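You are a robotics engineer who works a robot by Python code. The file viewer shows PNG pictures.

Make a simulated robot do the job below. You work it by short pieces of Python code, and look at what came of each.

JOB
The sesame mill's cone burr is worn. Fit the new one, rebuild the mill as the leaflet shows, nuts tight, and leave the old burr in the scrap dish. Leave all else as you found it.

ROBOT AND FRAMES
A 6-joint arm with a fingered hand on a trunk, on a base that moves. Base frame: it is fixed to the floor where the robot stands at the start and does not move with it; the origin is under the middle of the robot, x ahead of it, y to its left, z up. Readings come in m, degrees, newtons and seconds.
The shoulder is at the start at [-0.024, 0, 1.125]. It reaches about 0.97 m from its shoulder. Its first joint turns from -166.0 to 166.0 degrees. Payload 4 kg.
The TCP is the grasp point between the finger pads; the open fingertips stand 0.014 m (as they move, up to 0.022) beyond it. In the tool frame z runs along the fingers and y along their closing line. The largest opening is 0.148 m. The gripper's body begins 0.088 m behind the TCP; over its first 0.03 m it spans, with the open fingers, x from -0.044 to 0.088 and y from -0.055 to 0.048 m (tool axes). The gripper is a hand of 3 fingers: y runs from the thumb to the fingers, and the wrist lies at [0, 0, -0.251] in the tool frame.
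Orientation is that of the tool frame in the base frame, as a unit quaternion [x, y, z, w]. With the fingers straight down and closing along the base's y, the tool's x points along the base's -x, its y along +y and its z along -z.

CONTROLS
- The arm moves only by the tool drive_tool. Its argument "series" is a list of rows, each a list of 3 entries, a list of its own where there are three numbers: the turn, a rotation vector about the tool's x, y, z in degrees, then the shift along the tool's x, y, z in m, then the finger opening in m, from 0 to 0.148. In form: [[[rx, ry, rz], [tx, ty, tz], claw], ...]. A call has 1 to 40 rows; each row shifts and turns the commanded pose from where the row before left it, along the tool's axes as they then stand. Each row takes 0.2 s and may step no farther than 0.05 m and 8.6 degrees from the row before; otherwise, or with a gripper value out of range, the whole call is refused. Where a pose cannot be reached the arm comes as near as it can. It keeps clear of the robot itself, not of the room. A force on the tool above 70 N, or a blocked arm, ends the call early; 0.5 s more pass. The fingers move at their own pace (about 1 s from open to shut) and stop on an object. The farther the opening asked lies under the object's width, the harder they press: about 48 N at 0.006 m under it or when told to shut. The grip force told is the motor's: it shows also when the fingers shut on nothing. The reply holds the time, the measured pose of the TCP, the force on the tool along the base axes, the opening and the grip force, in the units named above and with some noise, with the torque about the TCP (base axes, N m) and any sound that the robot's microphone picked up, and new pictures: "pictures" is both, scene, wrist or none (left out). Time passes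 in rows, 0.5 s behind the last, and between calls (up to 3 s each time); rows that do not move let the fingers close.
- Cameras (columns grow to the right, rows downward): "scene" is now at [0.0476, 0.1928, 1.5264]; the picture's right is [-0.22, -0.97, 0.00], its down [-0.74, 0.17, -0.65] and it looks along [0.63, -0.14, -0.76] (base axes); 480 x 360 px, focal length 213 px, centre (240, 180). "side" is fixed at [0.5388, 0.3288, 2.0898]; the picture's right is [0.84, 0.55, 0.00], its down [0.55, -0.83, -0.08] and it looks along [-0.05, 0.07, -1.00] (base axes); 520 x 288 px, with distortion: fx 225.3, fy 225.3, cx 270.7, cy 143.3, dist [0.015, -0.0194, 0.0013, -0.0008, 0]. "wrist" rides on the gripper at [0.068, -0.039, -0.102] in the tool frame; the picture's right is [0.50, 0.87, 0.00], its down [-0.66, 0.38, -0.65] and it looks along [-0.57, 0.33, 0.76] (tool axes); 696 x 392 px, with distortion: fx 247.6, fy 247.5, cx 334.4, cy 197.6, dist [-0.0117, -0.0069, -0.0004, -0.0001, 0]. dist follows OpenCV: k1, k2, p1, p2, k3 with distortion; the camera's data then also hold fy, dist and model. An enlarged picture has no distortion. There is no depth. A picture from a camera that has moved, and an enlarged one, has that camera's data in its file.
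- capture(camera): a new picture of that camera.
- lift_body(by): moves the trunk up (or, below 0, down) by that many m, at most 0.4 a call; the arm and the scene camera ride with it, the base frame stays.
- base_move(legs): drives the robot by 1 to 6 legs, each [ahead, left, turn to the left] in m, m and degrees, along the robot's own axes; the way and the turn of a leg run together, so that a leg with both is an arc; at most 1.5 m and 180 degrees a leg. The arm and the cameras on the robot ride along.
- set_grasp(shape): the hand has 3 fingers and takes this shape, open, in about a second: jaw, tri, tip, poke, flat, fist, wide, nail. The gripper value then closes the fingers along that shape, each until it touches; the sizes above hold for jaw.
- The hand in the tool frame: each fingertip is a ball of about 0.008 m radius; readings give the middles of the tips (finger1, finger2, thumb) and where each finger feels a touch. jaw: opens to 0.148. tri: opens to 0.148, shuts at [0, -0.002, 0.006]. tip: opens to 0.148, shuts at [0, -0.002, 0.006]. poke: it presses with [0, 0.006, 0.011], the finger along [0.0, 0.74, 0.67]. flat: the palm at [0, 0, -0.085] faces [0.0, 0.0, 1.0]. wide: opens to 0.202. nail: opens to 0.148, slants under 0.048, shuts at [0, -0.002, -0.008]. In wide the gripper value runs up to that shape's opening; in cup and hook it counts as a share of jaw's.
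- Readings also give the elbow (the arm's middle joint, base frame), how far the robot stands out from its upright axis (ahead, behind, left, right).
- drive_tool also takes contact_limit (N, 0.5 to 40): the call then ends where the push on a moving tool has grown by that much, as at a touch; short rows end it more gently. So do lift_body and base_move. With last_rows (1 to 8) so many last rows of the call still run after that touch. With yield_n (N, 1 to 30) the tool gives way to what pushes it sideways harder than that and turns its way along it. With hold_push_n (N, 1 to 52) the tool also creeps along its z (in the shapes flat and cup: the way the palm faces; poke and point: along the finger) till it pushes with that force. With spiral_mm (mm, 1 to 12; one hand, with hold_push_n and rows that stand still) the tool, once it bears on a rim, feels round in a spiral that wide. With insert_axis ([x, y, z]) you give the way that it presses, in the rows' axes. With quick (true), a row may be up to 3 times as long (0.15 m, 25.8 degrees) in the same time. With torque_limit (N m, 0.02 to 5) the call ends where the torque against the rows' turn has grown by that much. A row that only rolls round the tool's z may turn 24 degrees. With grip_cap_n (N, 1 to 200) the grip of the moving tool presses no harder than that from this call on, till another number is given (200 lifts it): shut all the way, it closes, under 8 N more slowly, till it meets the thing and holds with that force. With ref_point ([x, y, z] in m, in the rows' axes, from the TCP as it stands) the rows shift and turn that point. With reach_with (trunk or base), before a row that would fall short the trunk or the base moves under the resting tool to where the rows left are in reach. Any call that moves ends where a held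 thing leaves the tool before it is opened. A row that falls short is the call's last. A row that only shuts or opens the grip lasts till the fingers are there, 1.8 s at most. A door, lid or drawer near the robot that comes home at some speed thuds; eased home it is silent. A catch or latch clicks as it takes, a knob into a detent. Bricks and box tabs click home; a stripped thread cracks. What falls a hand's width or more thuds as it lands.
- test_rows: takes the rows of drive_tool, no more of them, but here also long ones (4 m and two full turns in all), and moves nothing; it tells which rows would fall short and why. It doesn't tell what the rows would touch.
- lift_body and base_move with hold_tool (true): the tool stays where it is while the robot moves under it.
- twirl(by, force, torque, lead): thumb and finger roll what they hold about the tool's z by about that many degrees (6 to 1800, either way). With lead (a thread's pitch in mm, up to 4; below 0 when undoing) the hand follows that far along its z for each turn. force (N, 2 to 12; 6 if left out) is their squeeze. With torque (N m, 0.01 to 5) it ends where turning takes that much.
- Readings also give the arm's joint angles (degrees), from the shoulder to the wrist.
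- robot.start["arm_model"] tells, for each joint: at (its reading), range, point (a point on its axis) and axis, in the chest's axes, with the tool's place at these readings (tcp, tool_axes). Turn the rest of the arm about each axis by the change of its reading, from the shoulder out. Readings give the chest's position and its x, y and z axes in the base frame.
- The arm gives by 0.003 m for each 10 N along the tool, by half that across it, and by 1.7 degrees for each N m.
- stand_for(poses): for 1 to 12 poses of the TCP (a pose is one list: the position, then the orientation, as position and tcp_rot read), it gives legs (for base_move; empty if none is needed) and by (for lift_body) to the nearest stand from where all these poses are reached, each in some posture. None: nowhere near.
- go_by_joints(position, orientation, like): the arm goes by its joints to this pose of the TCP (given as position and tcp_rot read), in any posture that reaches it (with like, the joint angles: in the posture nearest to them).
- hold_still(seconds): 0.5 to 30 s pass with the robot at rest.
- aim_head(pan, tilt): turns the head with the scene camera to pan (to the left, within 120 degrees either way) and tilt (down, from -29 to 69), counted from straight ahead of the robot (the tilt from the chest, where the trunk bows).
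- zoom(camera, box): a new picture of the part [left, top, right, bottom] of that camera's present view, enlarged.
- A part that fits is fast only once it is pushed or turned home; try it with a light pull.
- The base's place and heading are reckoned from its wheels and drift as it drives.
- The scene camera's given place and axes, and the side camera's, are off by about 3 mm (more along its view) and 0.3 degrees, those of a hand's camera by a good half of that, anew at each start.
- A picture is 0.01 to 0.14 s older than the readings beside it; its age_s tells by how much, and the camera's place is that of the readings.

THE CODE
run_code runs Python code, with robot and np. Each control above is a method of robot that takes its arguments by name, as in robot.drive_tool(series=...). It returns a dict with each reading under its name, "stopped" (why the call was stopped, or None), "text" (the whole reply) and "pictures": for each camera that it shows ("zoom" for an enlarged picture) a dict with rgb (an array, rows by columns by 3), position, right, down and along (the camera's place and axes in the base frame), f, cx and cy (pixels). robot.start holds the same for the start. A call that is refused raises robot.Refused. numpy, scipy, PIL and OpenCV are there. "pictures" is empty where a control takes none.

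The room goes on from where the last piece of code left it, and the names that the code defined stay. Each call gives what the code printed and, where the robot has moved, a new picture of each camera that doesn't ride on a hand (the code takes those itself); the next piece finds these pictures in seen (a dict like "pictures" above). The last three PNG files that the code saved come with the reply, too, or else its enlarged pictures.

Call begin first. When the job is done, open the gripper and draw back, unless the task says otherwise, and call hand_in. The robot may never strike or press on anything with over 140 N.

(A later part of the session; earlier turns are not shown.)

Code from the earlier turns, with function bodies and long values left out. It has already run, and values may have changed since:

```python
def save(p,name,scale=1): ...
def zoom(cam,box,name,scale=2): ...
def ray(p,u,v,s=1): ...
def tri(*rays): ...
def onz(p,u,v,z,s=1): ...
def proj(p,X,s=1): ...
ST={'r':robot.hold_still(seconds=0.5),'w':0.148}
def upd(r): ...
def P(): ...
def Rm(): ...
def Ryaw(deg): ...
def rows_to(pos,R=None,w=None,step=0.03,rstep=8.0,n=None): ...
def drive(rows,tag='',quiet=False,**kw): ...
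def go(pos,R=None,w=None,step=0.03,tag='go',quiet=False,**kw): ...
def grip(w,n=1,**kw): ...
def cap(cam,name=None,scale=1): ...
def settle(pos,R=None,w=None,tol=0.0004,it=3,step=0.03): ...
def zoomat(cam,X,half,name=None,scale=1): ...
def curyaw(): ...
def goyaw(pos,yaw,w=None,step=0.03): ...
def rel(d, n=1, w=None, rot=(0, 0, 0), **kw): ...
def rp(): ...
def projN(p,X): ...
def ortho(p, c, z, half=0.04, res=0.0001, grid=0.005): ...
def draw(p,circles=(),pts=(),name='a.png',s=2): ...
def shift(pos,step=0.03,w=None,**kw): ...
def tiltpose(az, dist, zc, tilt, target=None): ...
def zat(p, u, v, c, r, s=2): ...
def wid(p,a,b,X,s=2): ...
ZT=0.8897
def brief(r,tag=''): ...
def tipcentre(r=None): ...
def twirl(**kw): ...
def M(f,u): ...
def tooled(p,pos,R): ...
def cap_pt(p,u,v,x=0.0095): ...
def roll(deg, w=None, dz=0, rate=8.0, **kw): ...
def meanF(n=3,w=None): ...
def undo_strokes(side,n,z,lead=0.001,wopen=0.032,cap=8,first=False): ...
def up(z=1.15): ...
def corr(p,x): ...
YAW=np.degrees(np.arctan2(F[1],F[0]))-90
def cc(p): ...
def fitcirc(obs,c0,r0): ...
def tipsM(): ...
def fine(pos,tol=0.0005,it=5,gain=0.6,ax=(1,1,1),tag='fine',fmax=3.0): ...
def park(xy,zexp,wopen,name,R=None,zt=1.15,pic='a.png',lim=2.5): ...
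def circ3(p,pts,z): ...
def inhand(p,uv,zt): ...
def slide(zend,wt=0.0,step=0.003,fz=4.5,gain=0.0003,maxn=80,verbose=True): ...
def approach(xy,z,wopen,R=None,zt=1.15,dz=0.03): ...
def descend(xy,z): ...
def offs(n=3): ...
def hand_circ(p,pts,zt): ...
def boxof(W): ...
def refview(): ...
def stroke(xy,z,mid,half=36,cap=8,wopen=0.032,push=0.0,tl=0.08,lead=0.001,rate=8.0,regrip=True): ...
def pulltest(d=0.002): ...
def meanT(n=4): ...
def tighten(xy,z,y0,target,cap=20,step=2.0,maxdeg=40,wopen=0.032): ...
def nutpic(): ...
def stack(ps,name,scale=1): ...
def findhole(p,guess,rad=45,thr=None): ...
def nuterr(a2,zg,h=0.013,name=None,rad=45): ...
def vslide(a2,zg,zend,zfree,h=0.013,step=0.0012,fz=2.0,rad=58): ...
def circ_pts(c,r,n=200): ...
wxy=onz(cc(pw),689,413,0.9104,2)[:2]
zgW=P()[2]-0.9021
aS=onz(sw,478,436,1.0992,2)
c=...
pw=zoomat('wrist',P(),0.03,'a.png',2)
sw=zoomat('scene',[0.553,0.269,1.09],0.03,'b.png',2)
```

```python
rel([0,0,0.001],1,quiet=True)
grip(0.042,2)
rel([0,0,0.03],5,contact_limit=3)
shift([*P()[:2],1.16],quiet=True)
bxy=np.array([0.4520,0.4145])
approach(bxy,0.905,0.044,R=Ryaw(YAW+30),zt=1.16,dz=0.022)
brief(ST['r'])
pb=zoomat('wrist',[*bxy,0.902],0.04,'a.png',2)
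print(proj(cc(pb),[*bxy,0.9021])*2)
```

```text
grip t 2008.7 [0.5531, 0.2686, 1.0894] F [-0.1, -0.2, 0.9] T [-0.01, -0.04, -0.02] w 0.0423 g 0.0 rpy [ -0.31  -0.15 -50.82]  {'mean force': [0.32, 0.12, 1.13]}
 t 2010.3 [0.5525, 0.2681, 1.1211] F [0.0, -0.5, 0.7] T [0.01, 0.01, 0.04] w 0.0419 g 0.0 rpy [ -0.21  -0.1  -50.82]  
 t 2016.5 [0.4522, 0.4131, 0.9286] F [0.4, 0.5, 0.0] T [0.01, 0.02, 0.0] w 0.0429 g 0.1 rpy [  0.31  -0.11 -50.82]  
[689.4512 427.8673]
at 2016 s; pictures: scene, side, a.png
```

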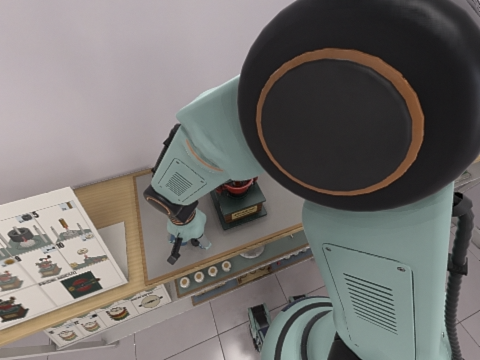

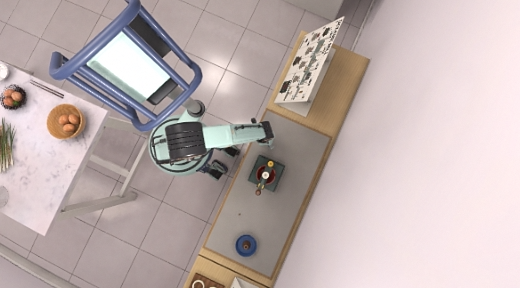

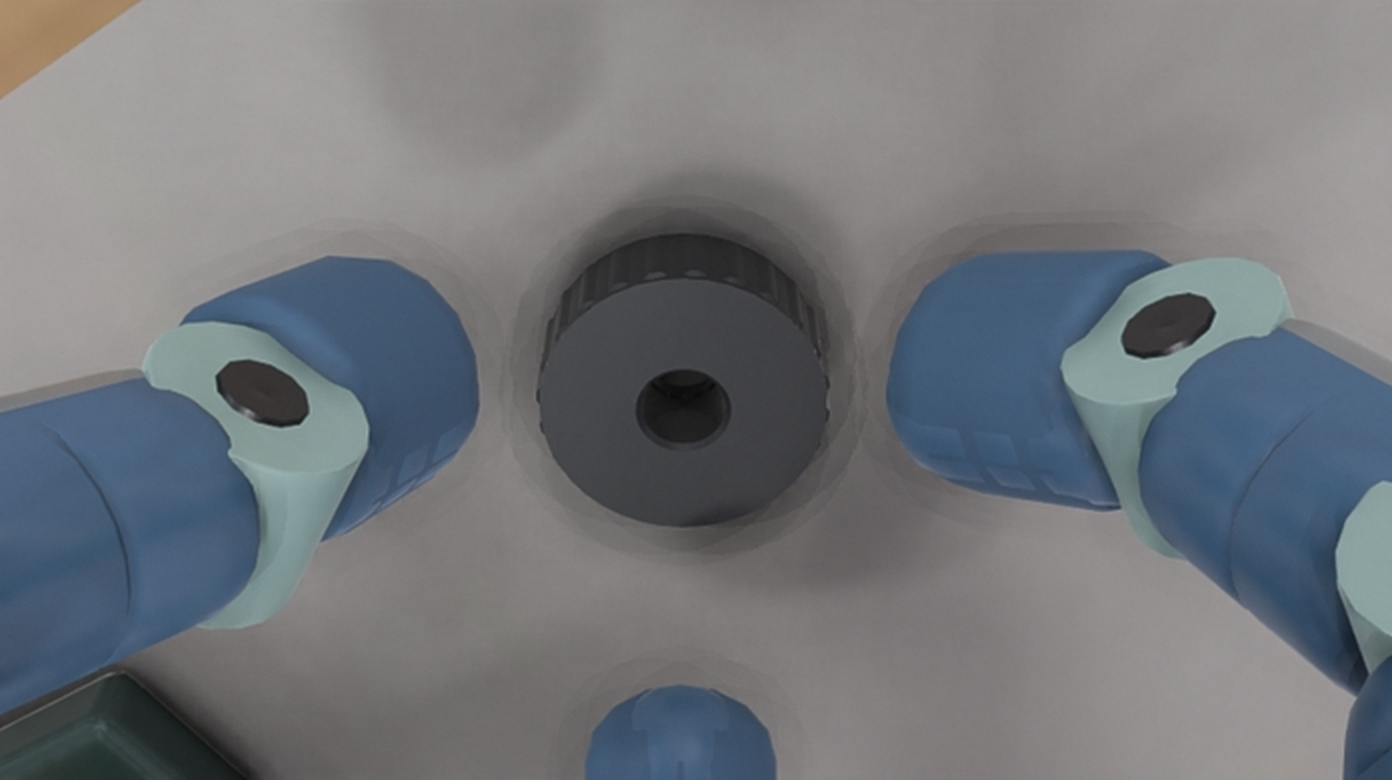

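```python
bxy=onz(cc(pb),684,409,0.9021,2)[:2]; print(bxy)
descend(bxy,0.9055)
grip(0.0,grip_cap_n=7)
print(meanF(),tipcentre())
zgB=P()[2]-ZT
rel([0,0,0.015],3,quiet=True)
print(meanF(),tipcentre(),zgB,ST['r']['grip_force'])
shift([*P()[:2],1.16],step=0.025,quiet=True)
go([0.553,0.2685,1.16],Ryaw(YAW+25),step=0.025,quiet=True)
shift([0.553,0.2685,1.14],quiet=True); fine([0.553,0.2685,1.136],tol=0.001,it=2)
sw=zoomat('scene',[0.553,0.269,1.11],0.03,'b.png',2)
pw=zoomat('wrist',[0.554,0.269,1.11],0.03,'c.png',2)
print(proj(sw,aS)*2)
print(nuterr(aS,zgB,h=0.0124,name='a.png',rad=55))
```

```text
[0.4496 0.4148]
fine t 2020.8 [0.45, 0.4161, 0.9055] F [-0.1, 0.3, 0.2] T [-0.05, -0.01, -0.02] w 0.0429 g 0.1 rpy [  0.2   -0.16 -50.93]  
grip t 2022.3 [0.4499, 0.416, 0.9054] F [-1.4, 0.0, 0.4] T [0.0, -0.03, 0.01] w 0.0262 g 7.2 rpy [  0.2   -0.16 -50.93]  {'mean force': [0.02, 0.0, 0.32], 'touch': [[0.0109, 0.0063, 0.0047], [-0.0157, 0.0069, 0.0046], [-0.0007, -0.014, 0.0058]]}
[-0.04 -0.06 -0.39] (array([-0.0015, -0.    ,  0.0056]), np.float64(0.020327217993765453), array([0.4508, 0.4148, 0.8998]))
[-0.26  0.06 -0.5 ] (array([-0.0019, -0.0003,  0.0058]), np.float64(0.020073439164721756), array([0.451 , 0.4133, 0.9148])) 0.015699999999999936 6.9
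fine t 2030.6 [0.5545, 0.2689, 1.1366] F [-0.5, -1.3, -0.7] T [0.02, 0.0, 0.01] w 0.0249 g 6.9 rpy [ -0.36  -0.06 -56.21]  {'touch': [[0.0106, 0.0058, 0.0056], [-0.0144, 0.0069, 0.0058], [-0.0012, -0.0143, 0.0053]]}
[477.9167 436.0076]
(array([0.0003, 0.0007]), (np.int64(1775), np.float64(248.31211267605633), np.float64(182.5819718309859)))
at 2031 s; pictures: scene, side, b.png, c.png, a.png
```

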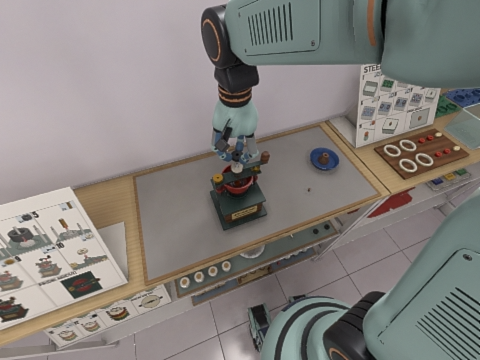

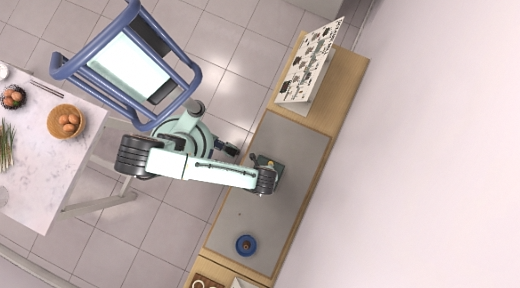

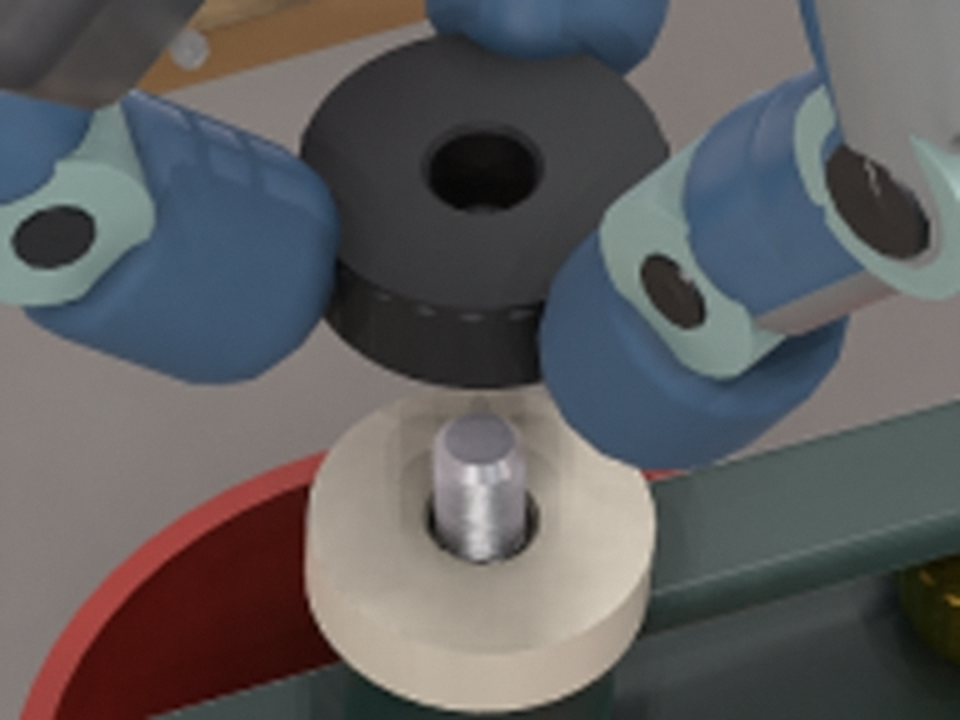

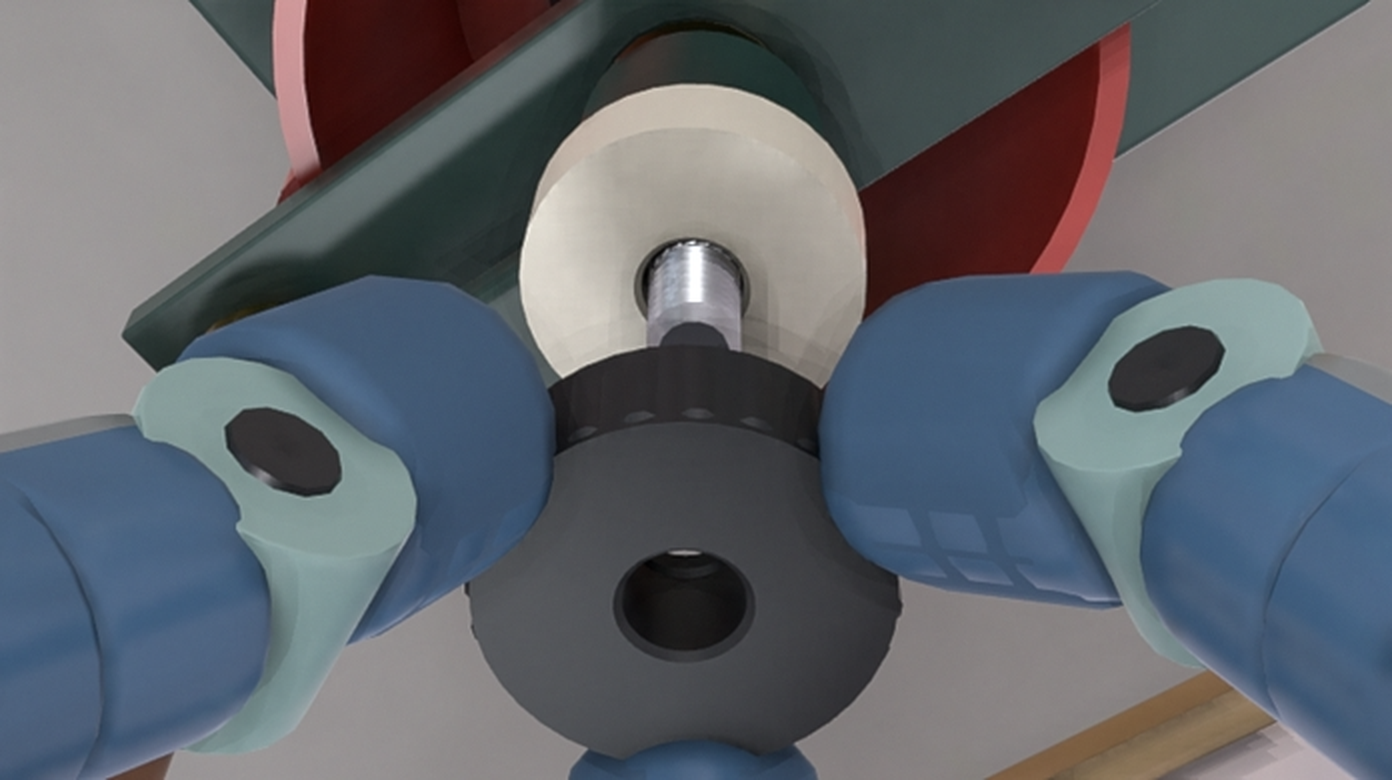

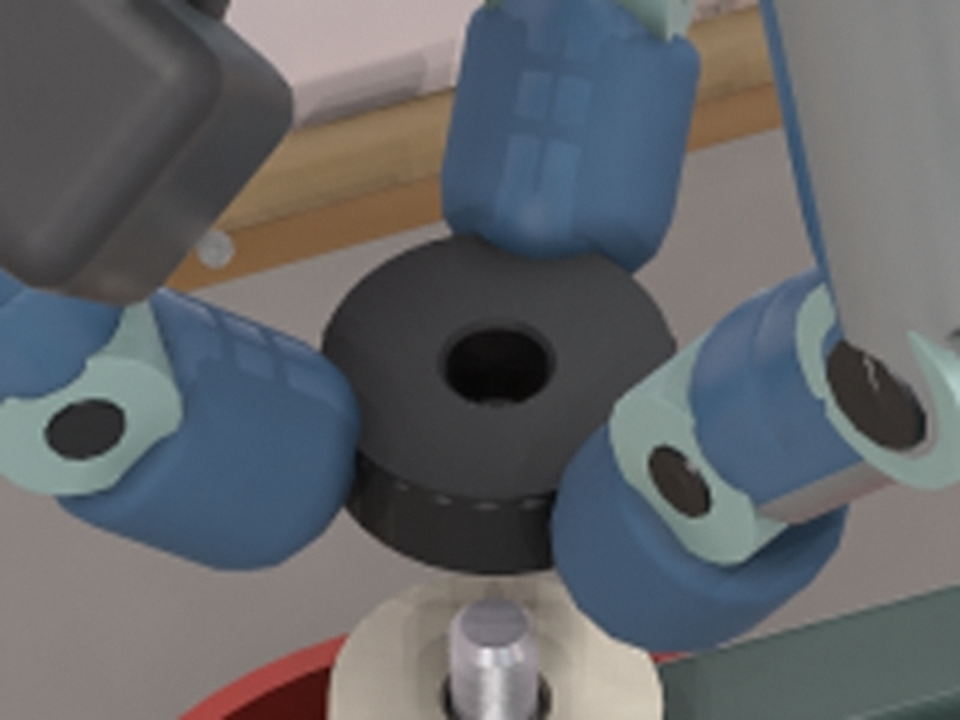

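```python
oB=np.mean([ (upd(robot.hold_still(seconds=0.5)),tipcentre()[0])[1] for i in range(4)],0); print(oB)
refB=[float(oB[0]),float(oB[1]),0.0]
roll(-14-curyaw(),rate=8,ref_point=refB)
for i in range(8):
    e,b=nuterr(aS,zgB,h=0.0124,name='a.png',rad=55); print(P(),e,b)
    dz=max(1.1185-P()[2],-0.005)
    if np.linalg.norm(e)<0.0007 and abs(dz)<0.001: break
    rel([*(e*0.6),dz],1,quiet=True)
sw=zoomat('scene',[0.553,0.269,1.105],0.03,'b.png',2)
pw=zoomat('wrist',[0.554,0.269,1.105],0.03,'c.png',2)
```

```text
[-0.0024 -0.0001  0.0057]
roll t 2034.2 [0.5514, 0.2686, 1.1374] F [-0.5, -0.3, -0.9] T [0.05, 0.01, 0.02] w 0.0262 g 6.9 rpy [ -0.24   0.09 -13.9 ]  {'touch': [[0.0117, 0.0052, 0.0056], [-0.0145, 0.0068, 0.0052], [-0.0011, -0.0133, 0.0052]]}
[0.5514 0.2686 1.1374] [ 0.0005 -0.0003] (np.int64(1935), np.float64(242.55193798449613), np.float64(180.73540051679586))
[0.5523 0.2675 1.1312] [-0.0001 -0.0002] (np.int64(1956), np.float64(243.31083844580778), np.float64(181.47699386503066))
[0.5521 0.2675 1.1275] [ 0.0016 -0.0003] (np.int64(1911), np.float64(244.5149136577708), np.float64(188.38304552590267))
[0.5521 0.2672 1.1225] [-0.0009  0.0008] (np.int64(1741), np.float64(241.02699597932224), np.float64(174.43365881677198))
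[0.552  0.2679 1.1197] [ 0.0013 -0.0003] (np.int64(1915), np.float64(237.46422976501304), np.float64(188.8130548302872))
[0.5521 0.2693 1.1185] [ 0.0012 -0.0002] (np.int64(1924), np.float64(237.78170478170478), np.float64(192.66735966735968))
[0.5538 0.2665 1.1188] [-0.0002  0.0001] (np.int64(1891), np.float64(237.87890005288207), np.float64(185.20306716023268))
at 2037 s; pictures: scene, side, a.png, b.png, c.png
```

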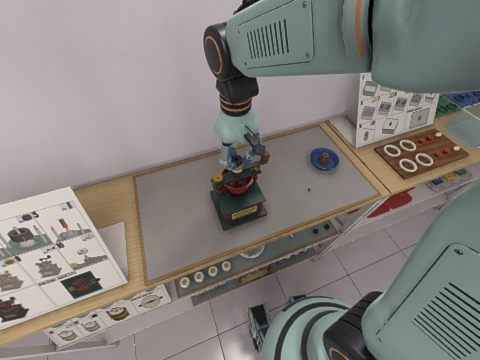

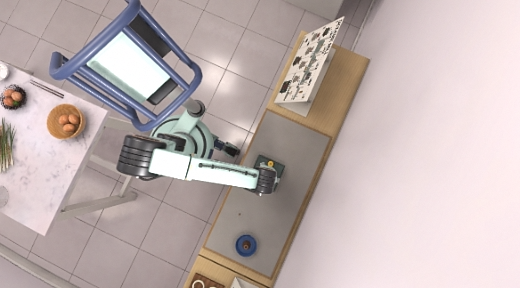

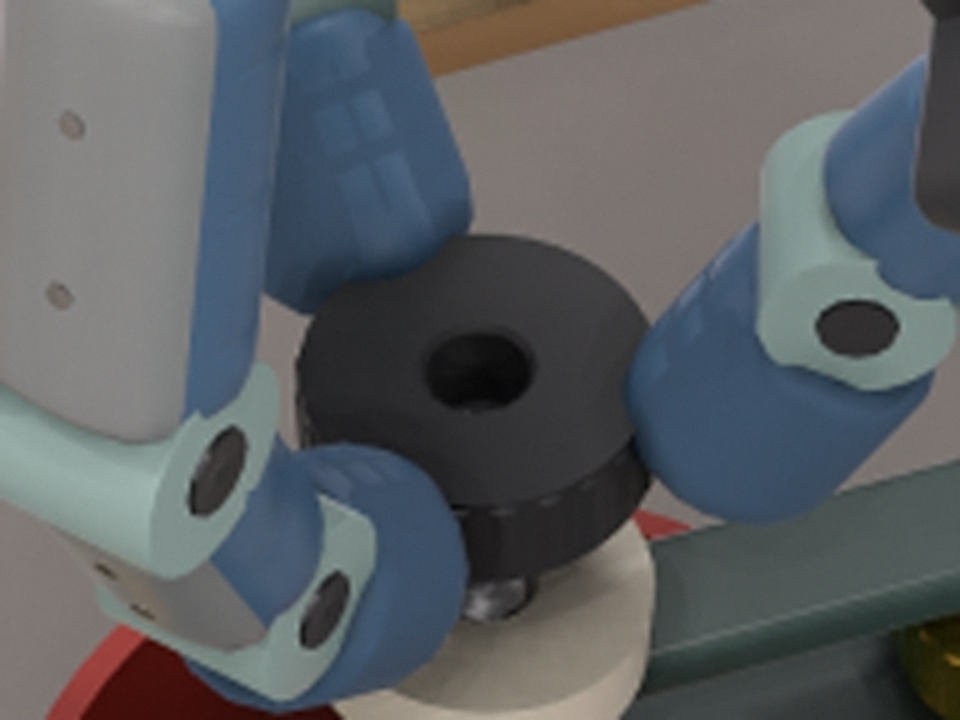

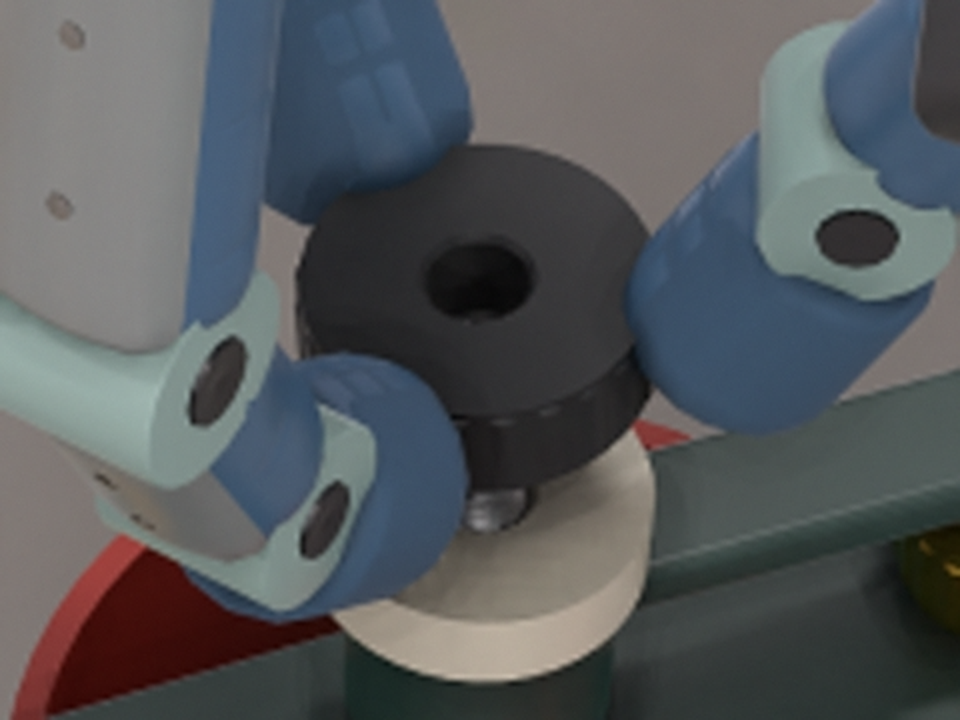

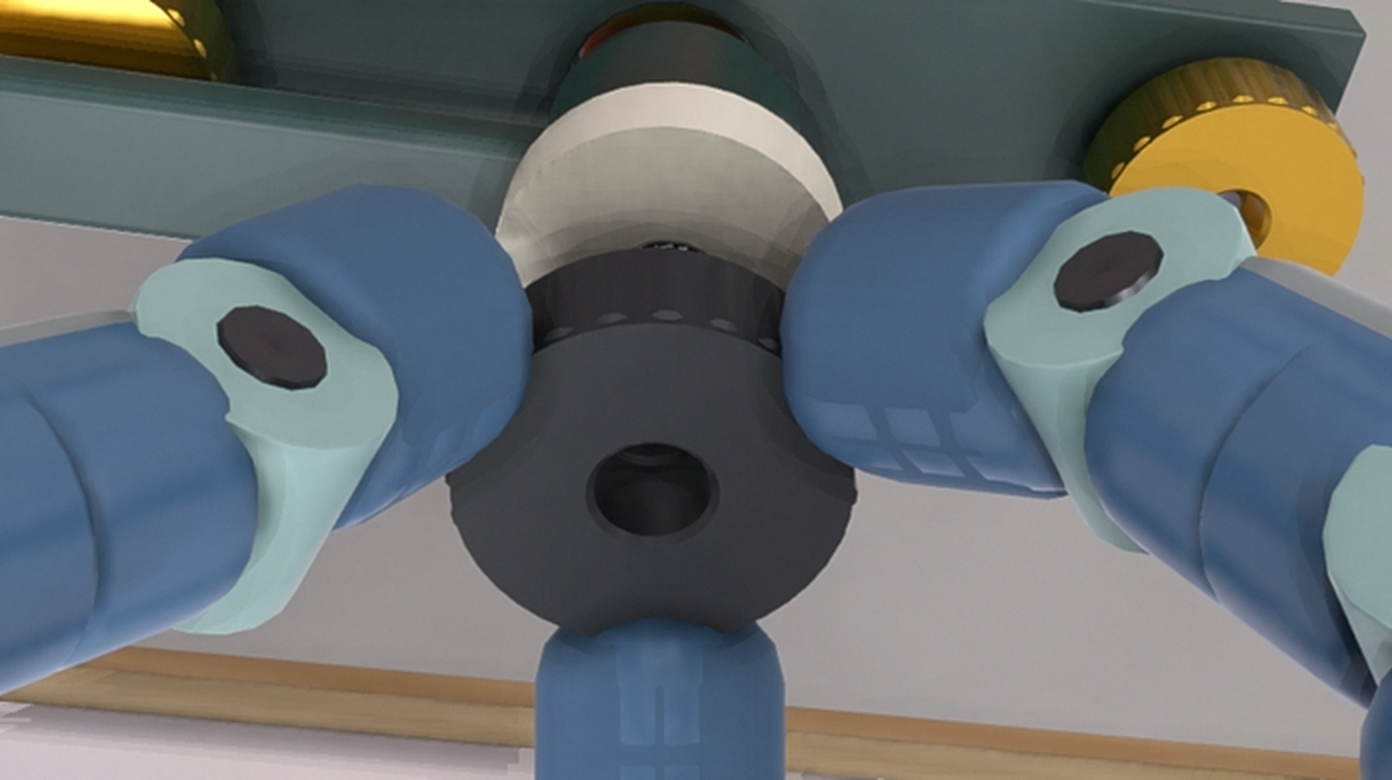

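```python
aS2=aS+np.array([0,0.0005,0])
c=vslide(aS2,zgB,1.107,1.1125,h=0.0124,step=0.001,fz=1.8,rad=55)
print(tipcentre(),ST['r']['ft_torque'])
sw=zoomat('scene',[0.553,0.269,1.105],0.03,'b.png',2)
pw=zoomat('wrist',[0.554,0.269,1.105],0.03,'c.png',2)
```

```text
[-0.0001  0.0006] [0.5538, 0.267, 1.1156] [-0.27 -0.19 -0.15]
[-0.0008  0.0011] [0.5539, 0.267, 1.1157] [-0.46  0.18 -0.03]
[-0.0008  0.0012] [0.5525, 0.2702, 1.1158] [ 0.07 -0.37  0.3 ]
[-0.     -0.0001] [0.5532, 0.2684, 1.114] [-0.15 -0.23 -0.01]
[-0.0013  0.    ] [0.5533, 0.2691, 1.1145] [-0.14  0.06 -0.47]
[ 0.0005 -0.0002] [0.5517, 0.2687, 1.1147] [-0.09 -0.36 -0.72]
[ 0.001  -0.0003] [0.5526, 0.2686, 1.1131] [-0.91  0.    0.18]
[-0.0006  0.0002] [0.5519, 0.2692, 1.1126] [-0.13  0.21  0.03]
[ 0.0006 -0.0002] [0.5538, 0.2686, 1.1119] [-2.06 -0.03  0.04]
[0. 0.] [0.5537, 0.2686, 1.1116] [-0.78  0.04  2.12]
contact
(array([-0.0018, -0.0001,  0.0053]), np.float64(0.019683313025121312), array([0.5554, 0.268 , 1.1063])) [-0.02, -0.01, 0.03]
at 2047 s; pictures: scene, side, b.png, c.png
```

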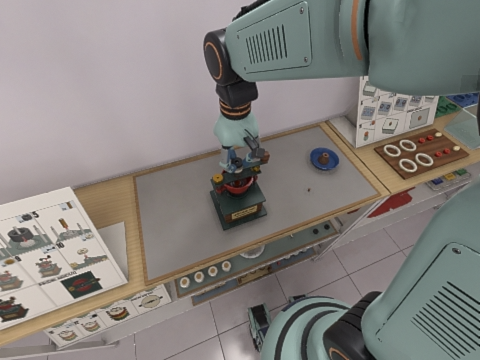

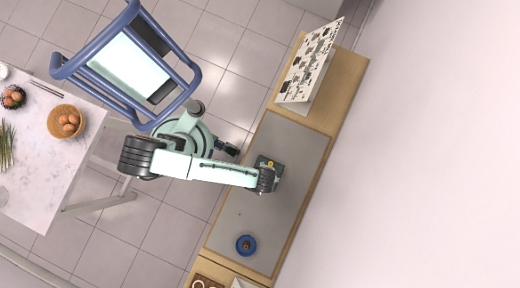

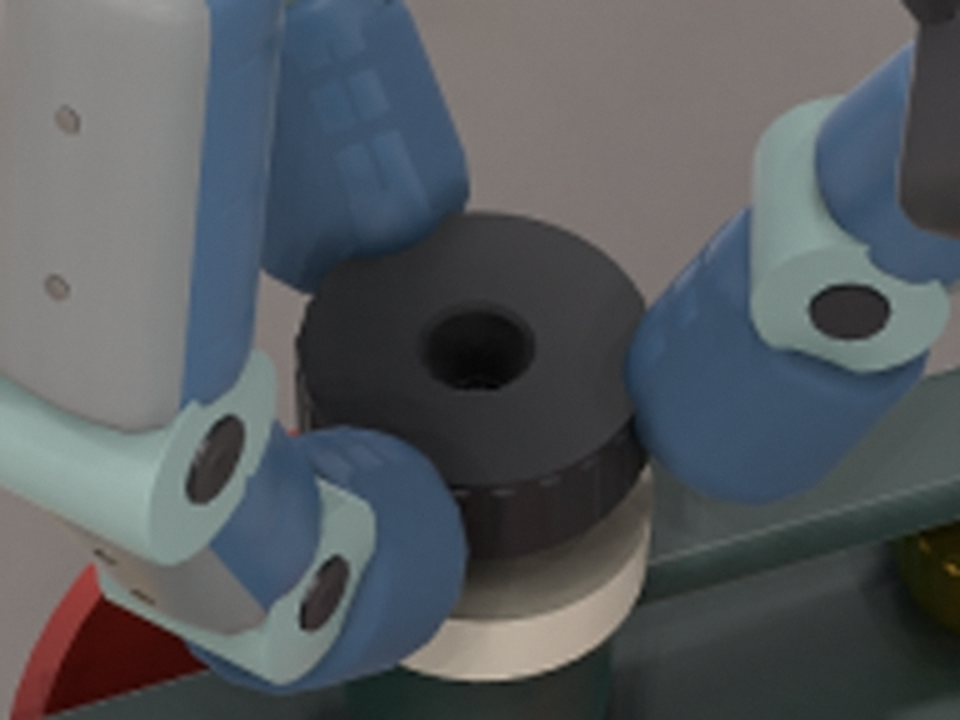

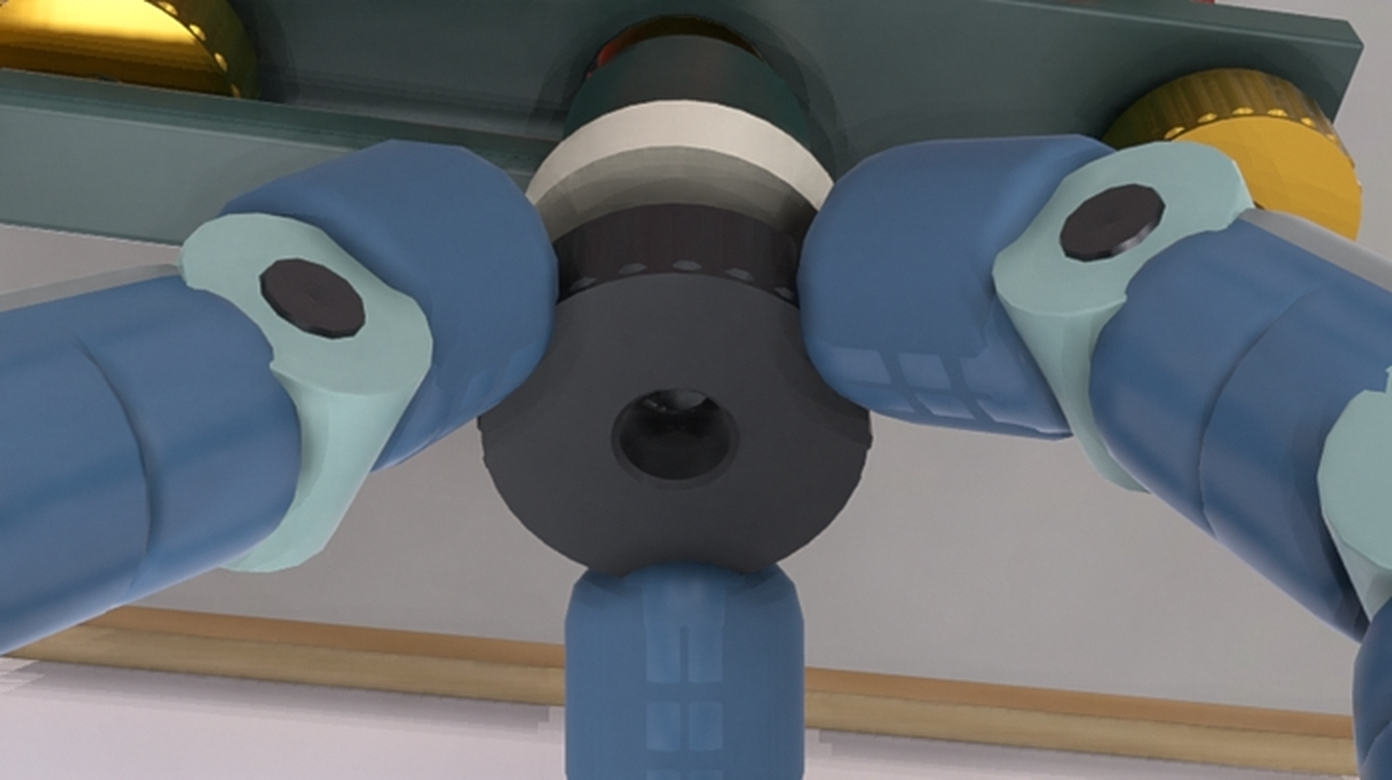

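```python
refB=[-0.0021,-0.0001,0.0]
for i in range(3):
    r=roll(-55,0.0,dz=-0.0003,rate=7,ref_point=refB,torque_limit=0.1,quiet=True)
    f=meanF(); print(curyaw(),P(),f,ST['r']['ft_torque'],r.get('sound',''),tipcentre()[2])
    if r['stopped']: break
pulltest(0.003)
sw=zoomat('scene',[0.553,0.269,1.105],0.04,'b.png',2)
pw=zoomat('wrist',[0.554,0.269,1.105],0.03,'c.png',2)
```

```text
-68.90466375478962 [0.552  0.2685 1.1102] [-2.05  0.29 -0.17] [-0.03, -0.02, 0.03]  [0.5525 0.267  1.1047]
-123.79416237107985 [0.5547 0.2702 1.1109] [-0.63  0.35  2.68] [0.0, 0.0, 0.04]  [0.5535 0.2682 1.1049]
-178.85376976480012 [0.5563 0.2674 1.1108] [-2.51 -0.98  0.08] [-0.04, 0.04, 0.01]  [0.5533 0.2672 1.1048]
pull [-1.46 -0.11 -5.41] 0.0014
at 2057 s; pictures: scene, side, b.png, c.png
```

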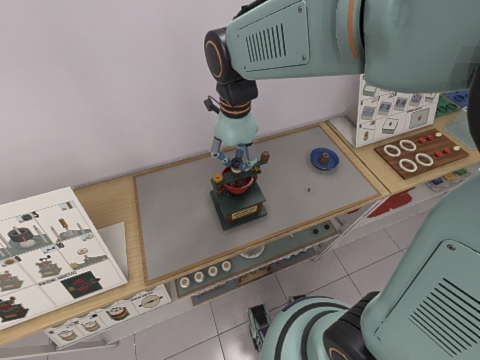

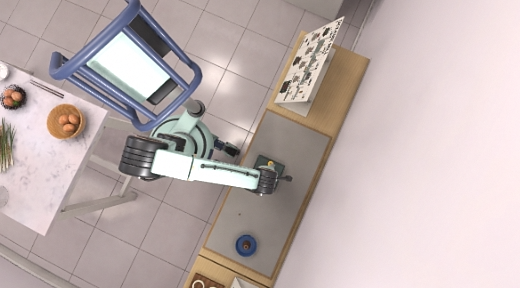

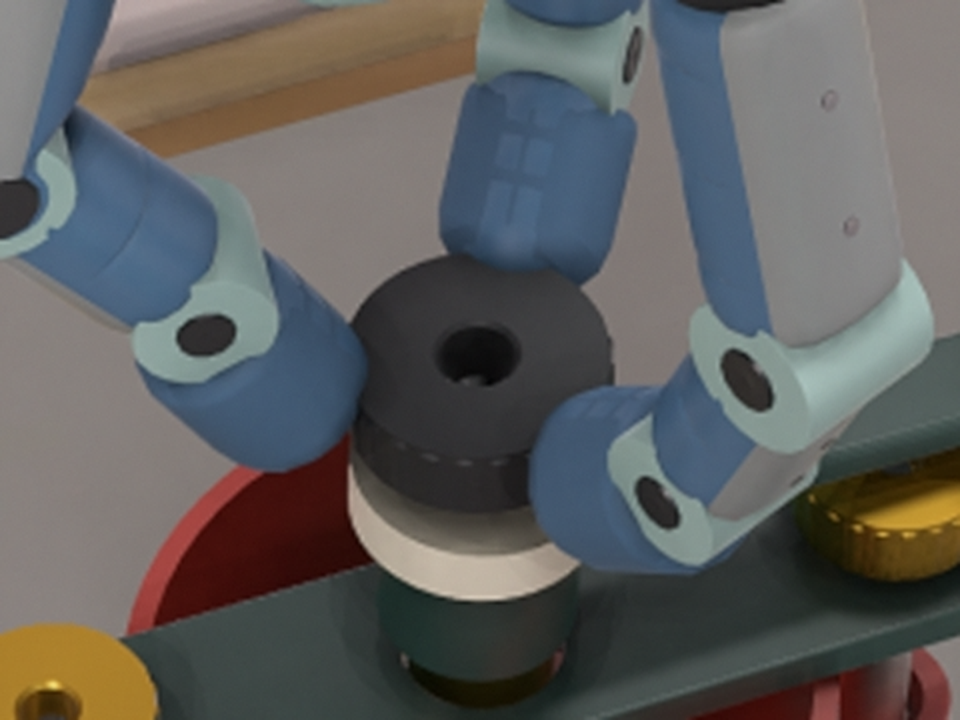

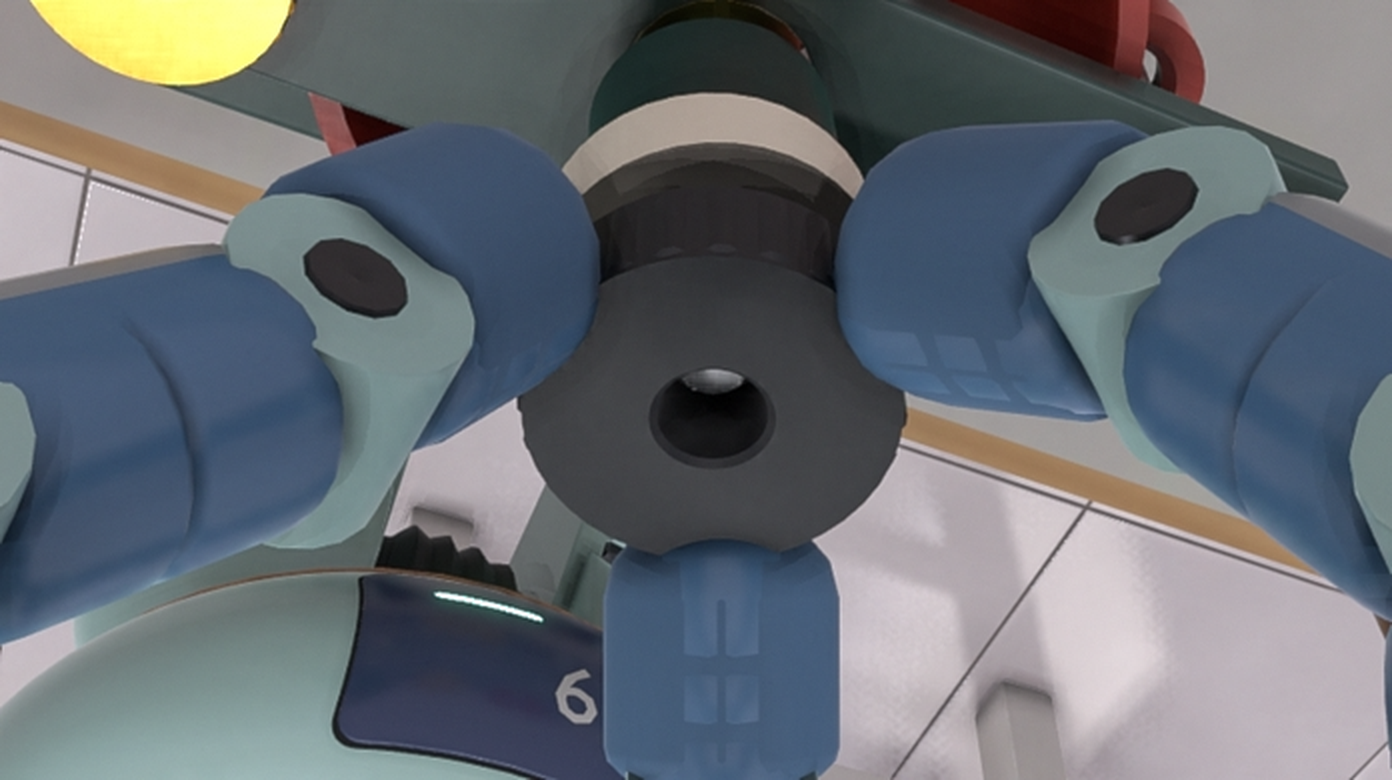

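```python
xyB=np.array([0.5537,0.2681]); z=1.1100; tot=165
for i in range(16):
    z=max(z-0.00045,1.1045)
    r=stroke(xyB,z,-70,half=60,wopen=0.040,lead=0.00125,rate=8.0 if tot<1300 else 5.0,tl=0.085); tot+=-10-curyaw()
    if r['stopped'] or abs(ST['r']['ft_torque'][2])>0.1: break
print(tot,z)
sw=zoomat('scene',[0.556,0.25,1.095],0.06,'b.png',2)
pw=zoomat('wrist',[0.554,0.269,1.10],0.03,'c.png',2)
```

```text
turned 119.3 z 1.1107 T 0.04 0.05 F [-0.12, -0.24, 0.0] w 0.0254 g 7.9 ctr [0.5547 0.2686]  
turned 120.1 z 1.1091 T 0.04 0.0 F [2.22, 2.12, -0.22] w 0.024 g 8.0 ctr [0.5542 0.2682]  
turned 119.9 z 1.1085 T 0.05 0.01 F [3.15, 0.37, 0.32] w 0.0246 g 7.1 ctr [0.5547 0.2678]  
turned 120.0 z 1.1079 T 0.03 0.0 F [2.78, -1.2, 0.15] w 0.0249 g 8.3 ctr [0.5538 0.2682]  
turned 119.6 z 1.1072 T 0.04 0.02 F [0.2, -0.21, 0.38] w 0.0235 g 5.3 ctr [0.5545 0.2692]  
turned 120.3 z 1.1065 T 0.04 -0.03 F [-0.8, -0.05, -2.33] w 0.0234 g 7.8 ctr [0.5544 0.267 ]  
turned 119.2 z 1.1059 T 0.03 0.05 F [-0.26, -3.07, 0.13] w 0.0244 g 8.1 ctr [0.553  0.2666]  
turned 119.6 z 1.1067 T 0.0 0.04 F [2.13, -0.1, 0.0] w 0.0273 g 7.5 ctr [0.5542 0.2683]  
turned 120.3 z 1.1057 T 0.04 0.03 F [1.69, -0.74, -1.79] w 0.0241 g 8.2 ctr [0.5539 0.2683]  
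turned 119.7 z 1.1067 T 0.0 0.05 F [0.09, -0.25, -1.5] w 0.026 g 6.2 ctr [0.5544 0.2675]  
roll t 2164.9 [0.5546, 0.2665, 1.1043] F [0.0, -0.2, 0.5] T [0.0, -0.02, 0.13] w 0.0255 g 7.8 rpy [ -0.33   0.15 -95.68] STOP: stopped in row 18: the torque grew by the amount asked; the commanded pose is now the measured one {'touch': [[0.0129, 0.0066, 0.0062], [-0.0123, 0.0076, 0.0052], [0.0004, -0.0148, 0.0053]]}
turned 85.3 z 1.1043 T 0.13 0.1 F [-0.08, 0.04, -0.24] w 0.0255 g 8.6 ctr [0.5549 0.2682]  
1449.7122910257378 1.1050499999999994
at 2166 s; pictures: scene, side, b.png, c.png
```

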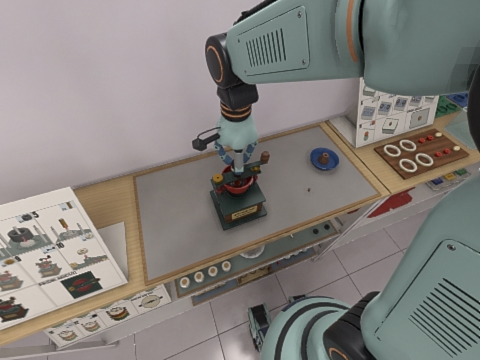

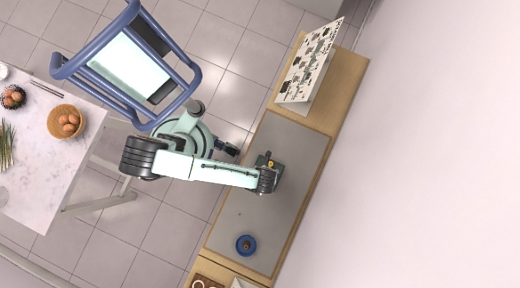

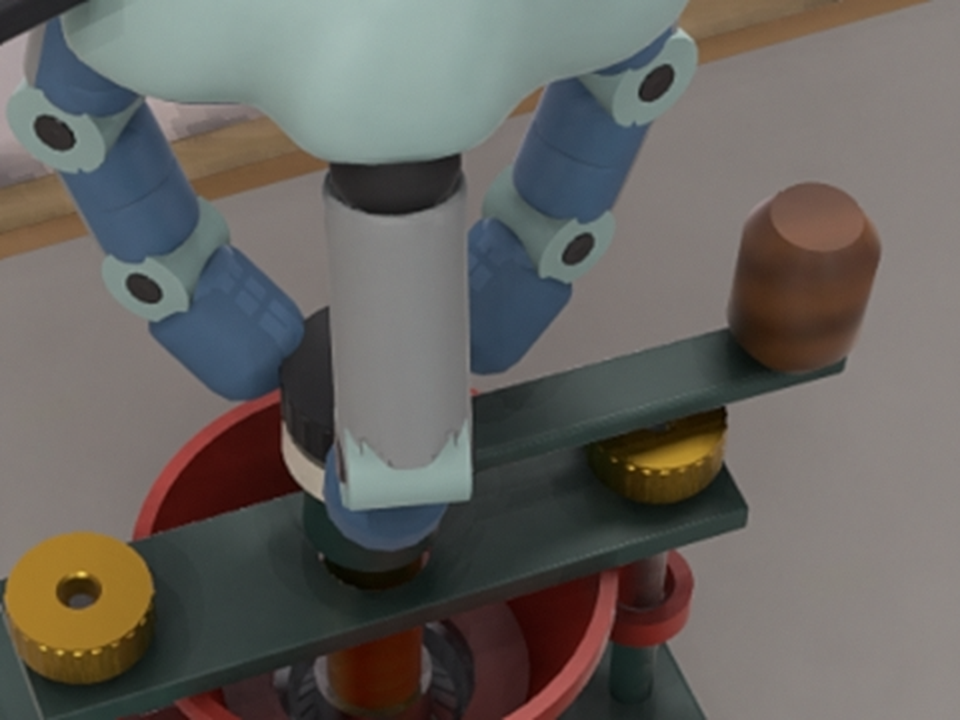

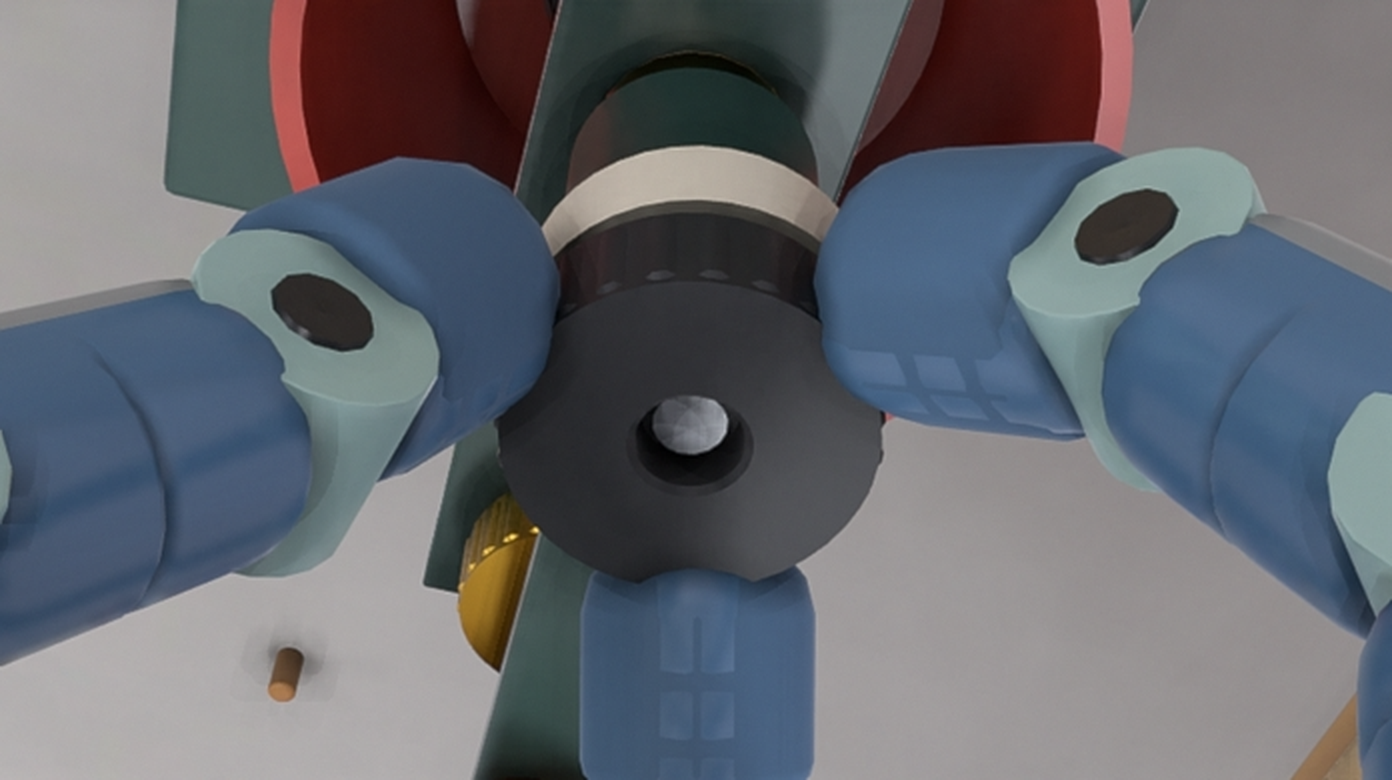

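```python
xyB=np.array([0.5542,0.2680])
T=tighten(xyB,1.1040,-45,0.30,cap=32,step=3.0,maxdeg=70,wopen=0.040)
print(meanT(6))
q0=nutpic()
sw=zoomat('scene',[0.556,0.25,1.095],0.06,'b.png',2)
pw=zoomat('wrist',[0.554,0.269,1.10],0.03,'c.png',2)
```

```text
T0 -0.01 gripped 0.02 31.7 [-2.01, -1.91, 0.15] [0.5527 0.2674 1.104 ]
2.8 0.09 32.2 [-1.71, -2.66, -0.08] 
5.4 0.153 31.5 [-2.19, -2.62, 0.09] 
8.7 0.21 31.5 [-3.41, -2.33, -0.28] 
11.2 0.23 31.8 [-3.14, -2.09, 0.05] 
14.5 0.243 31.5 [-3.53, -2.45, -0.15] 
17.1 0.267 32.0 [-3.01, -0.2, -0.26] 
20.2 0.32 31.8 [-2.94, 0.22, 0.1] 
0.30833333333333335
at 2191 s; pictures: scene, side, b.png, c.png
```

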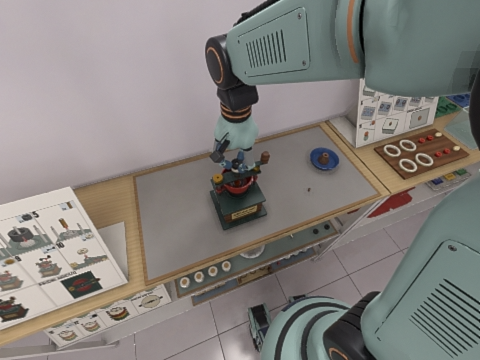

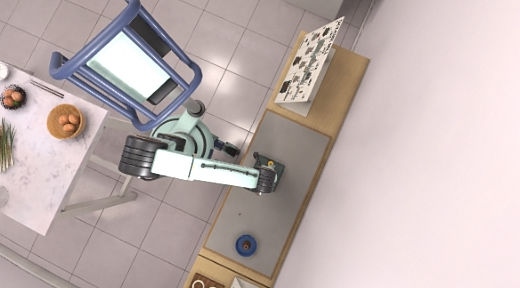

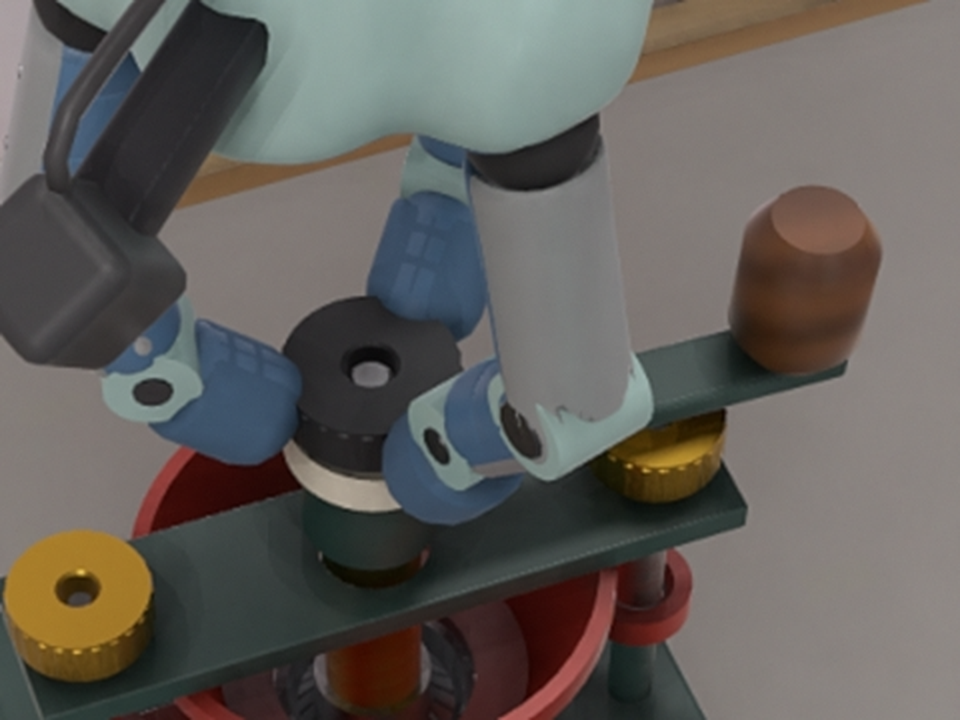

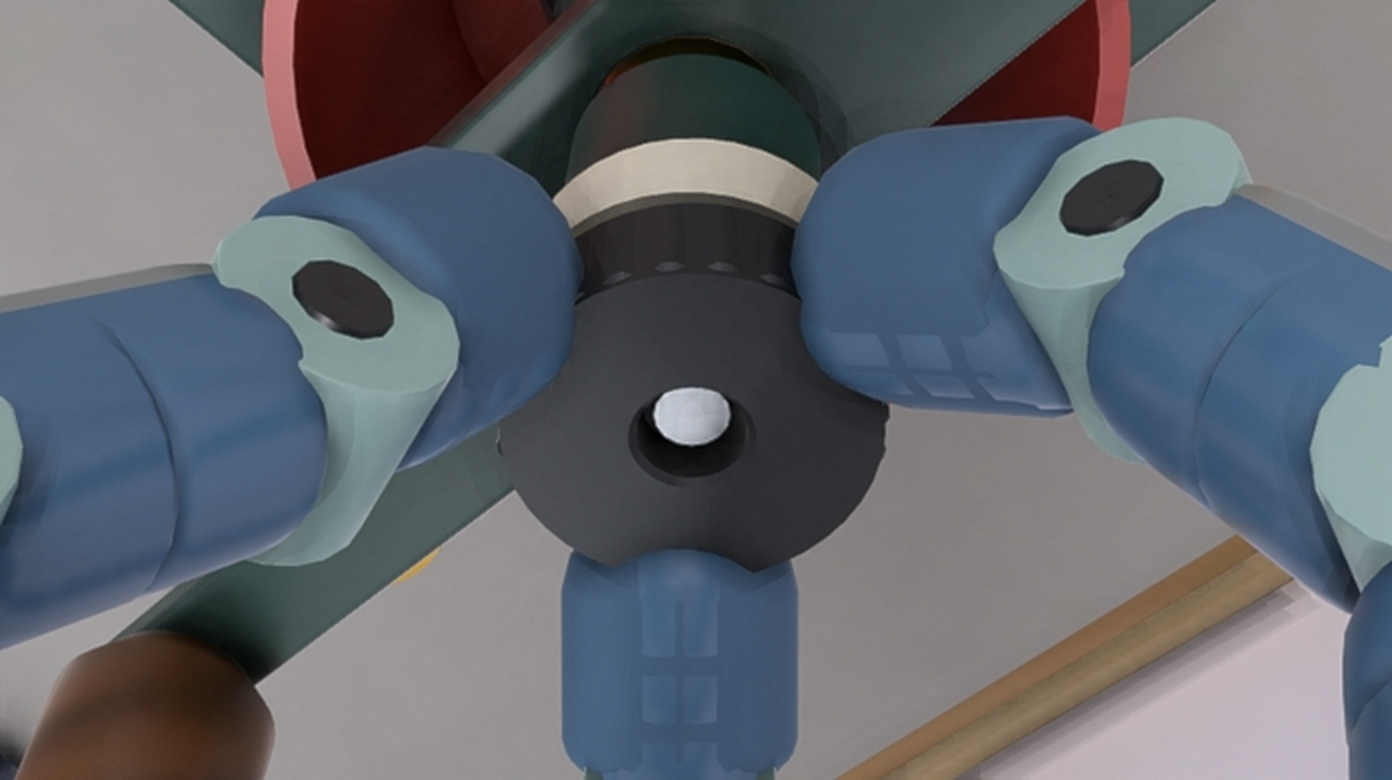

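```python
grip(0.0,2,grip_cap_n=42,quiet=True)
ya=curyaw(); Tp=0.3
for i in range(7):
    r=roll(-2.5,0.0,quiet=True); T=meanT(4); print(round(ya-curyaw(),1),round(T,3),ST['r']['grip_force'],ST['r']['mean force'],r.get('sound',''))
    if T>=0.43 or r.get('sound'): break
q1=nutpic(); stack([q0,q1],'a.png',1)
sw=zoomat('scene',[0.556,0.25,1.095],0.06,'b.png',2)
```

```text
2.4 0.293 41.8 [-3.1, 0.47, 0.56] 
4.8 0.318 42.0 [-3.34, -0.09, -0.46] 
7.3 0.357 42.1 [-2.76, 0.0, 0.0] 
9.4 0.512 41.9 [-3.04, 0.1, 0.32]
at 2202 s; pictures: scene, side, a.png, b.png
```

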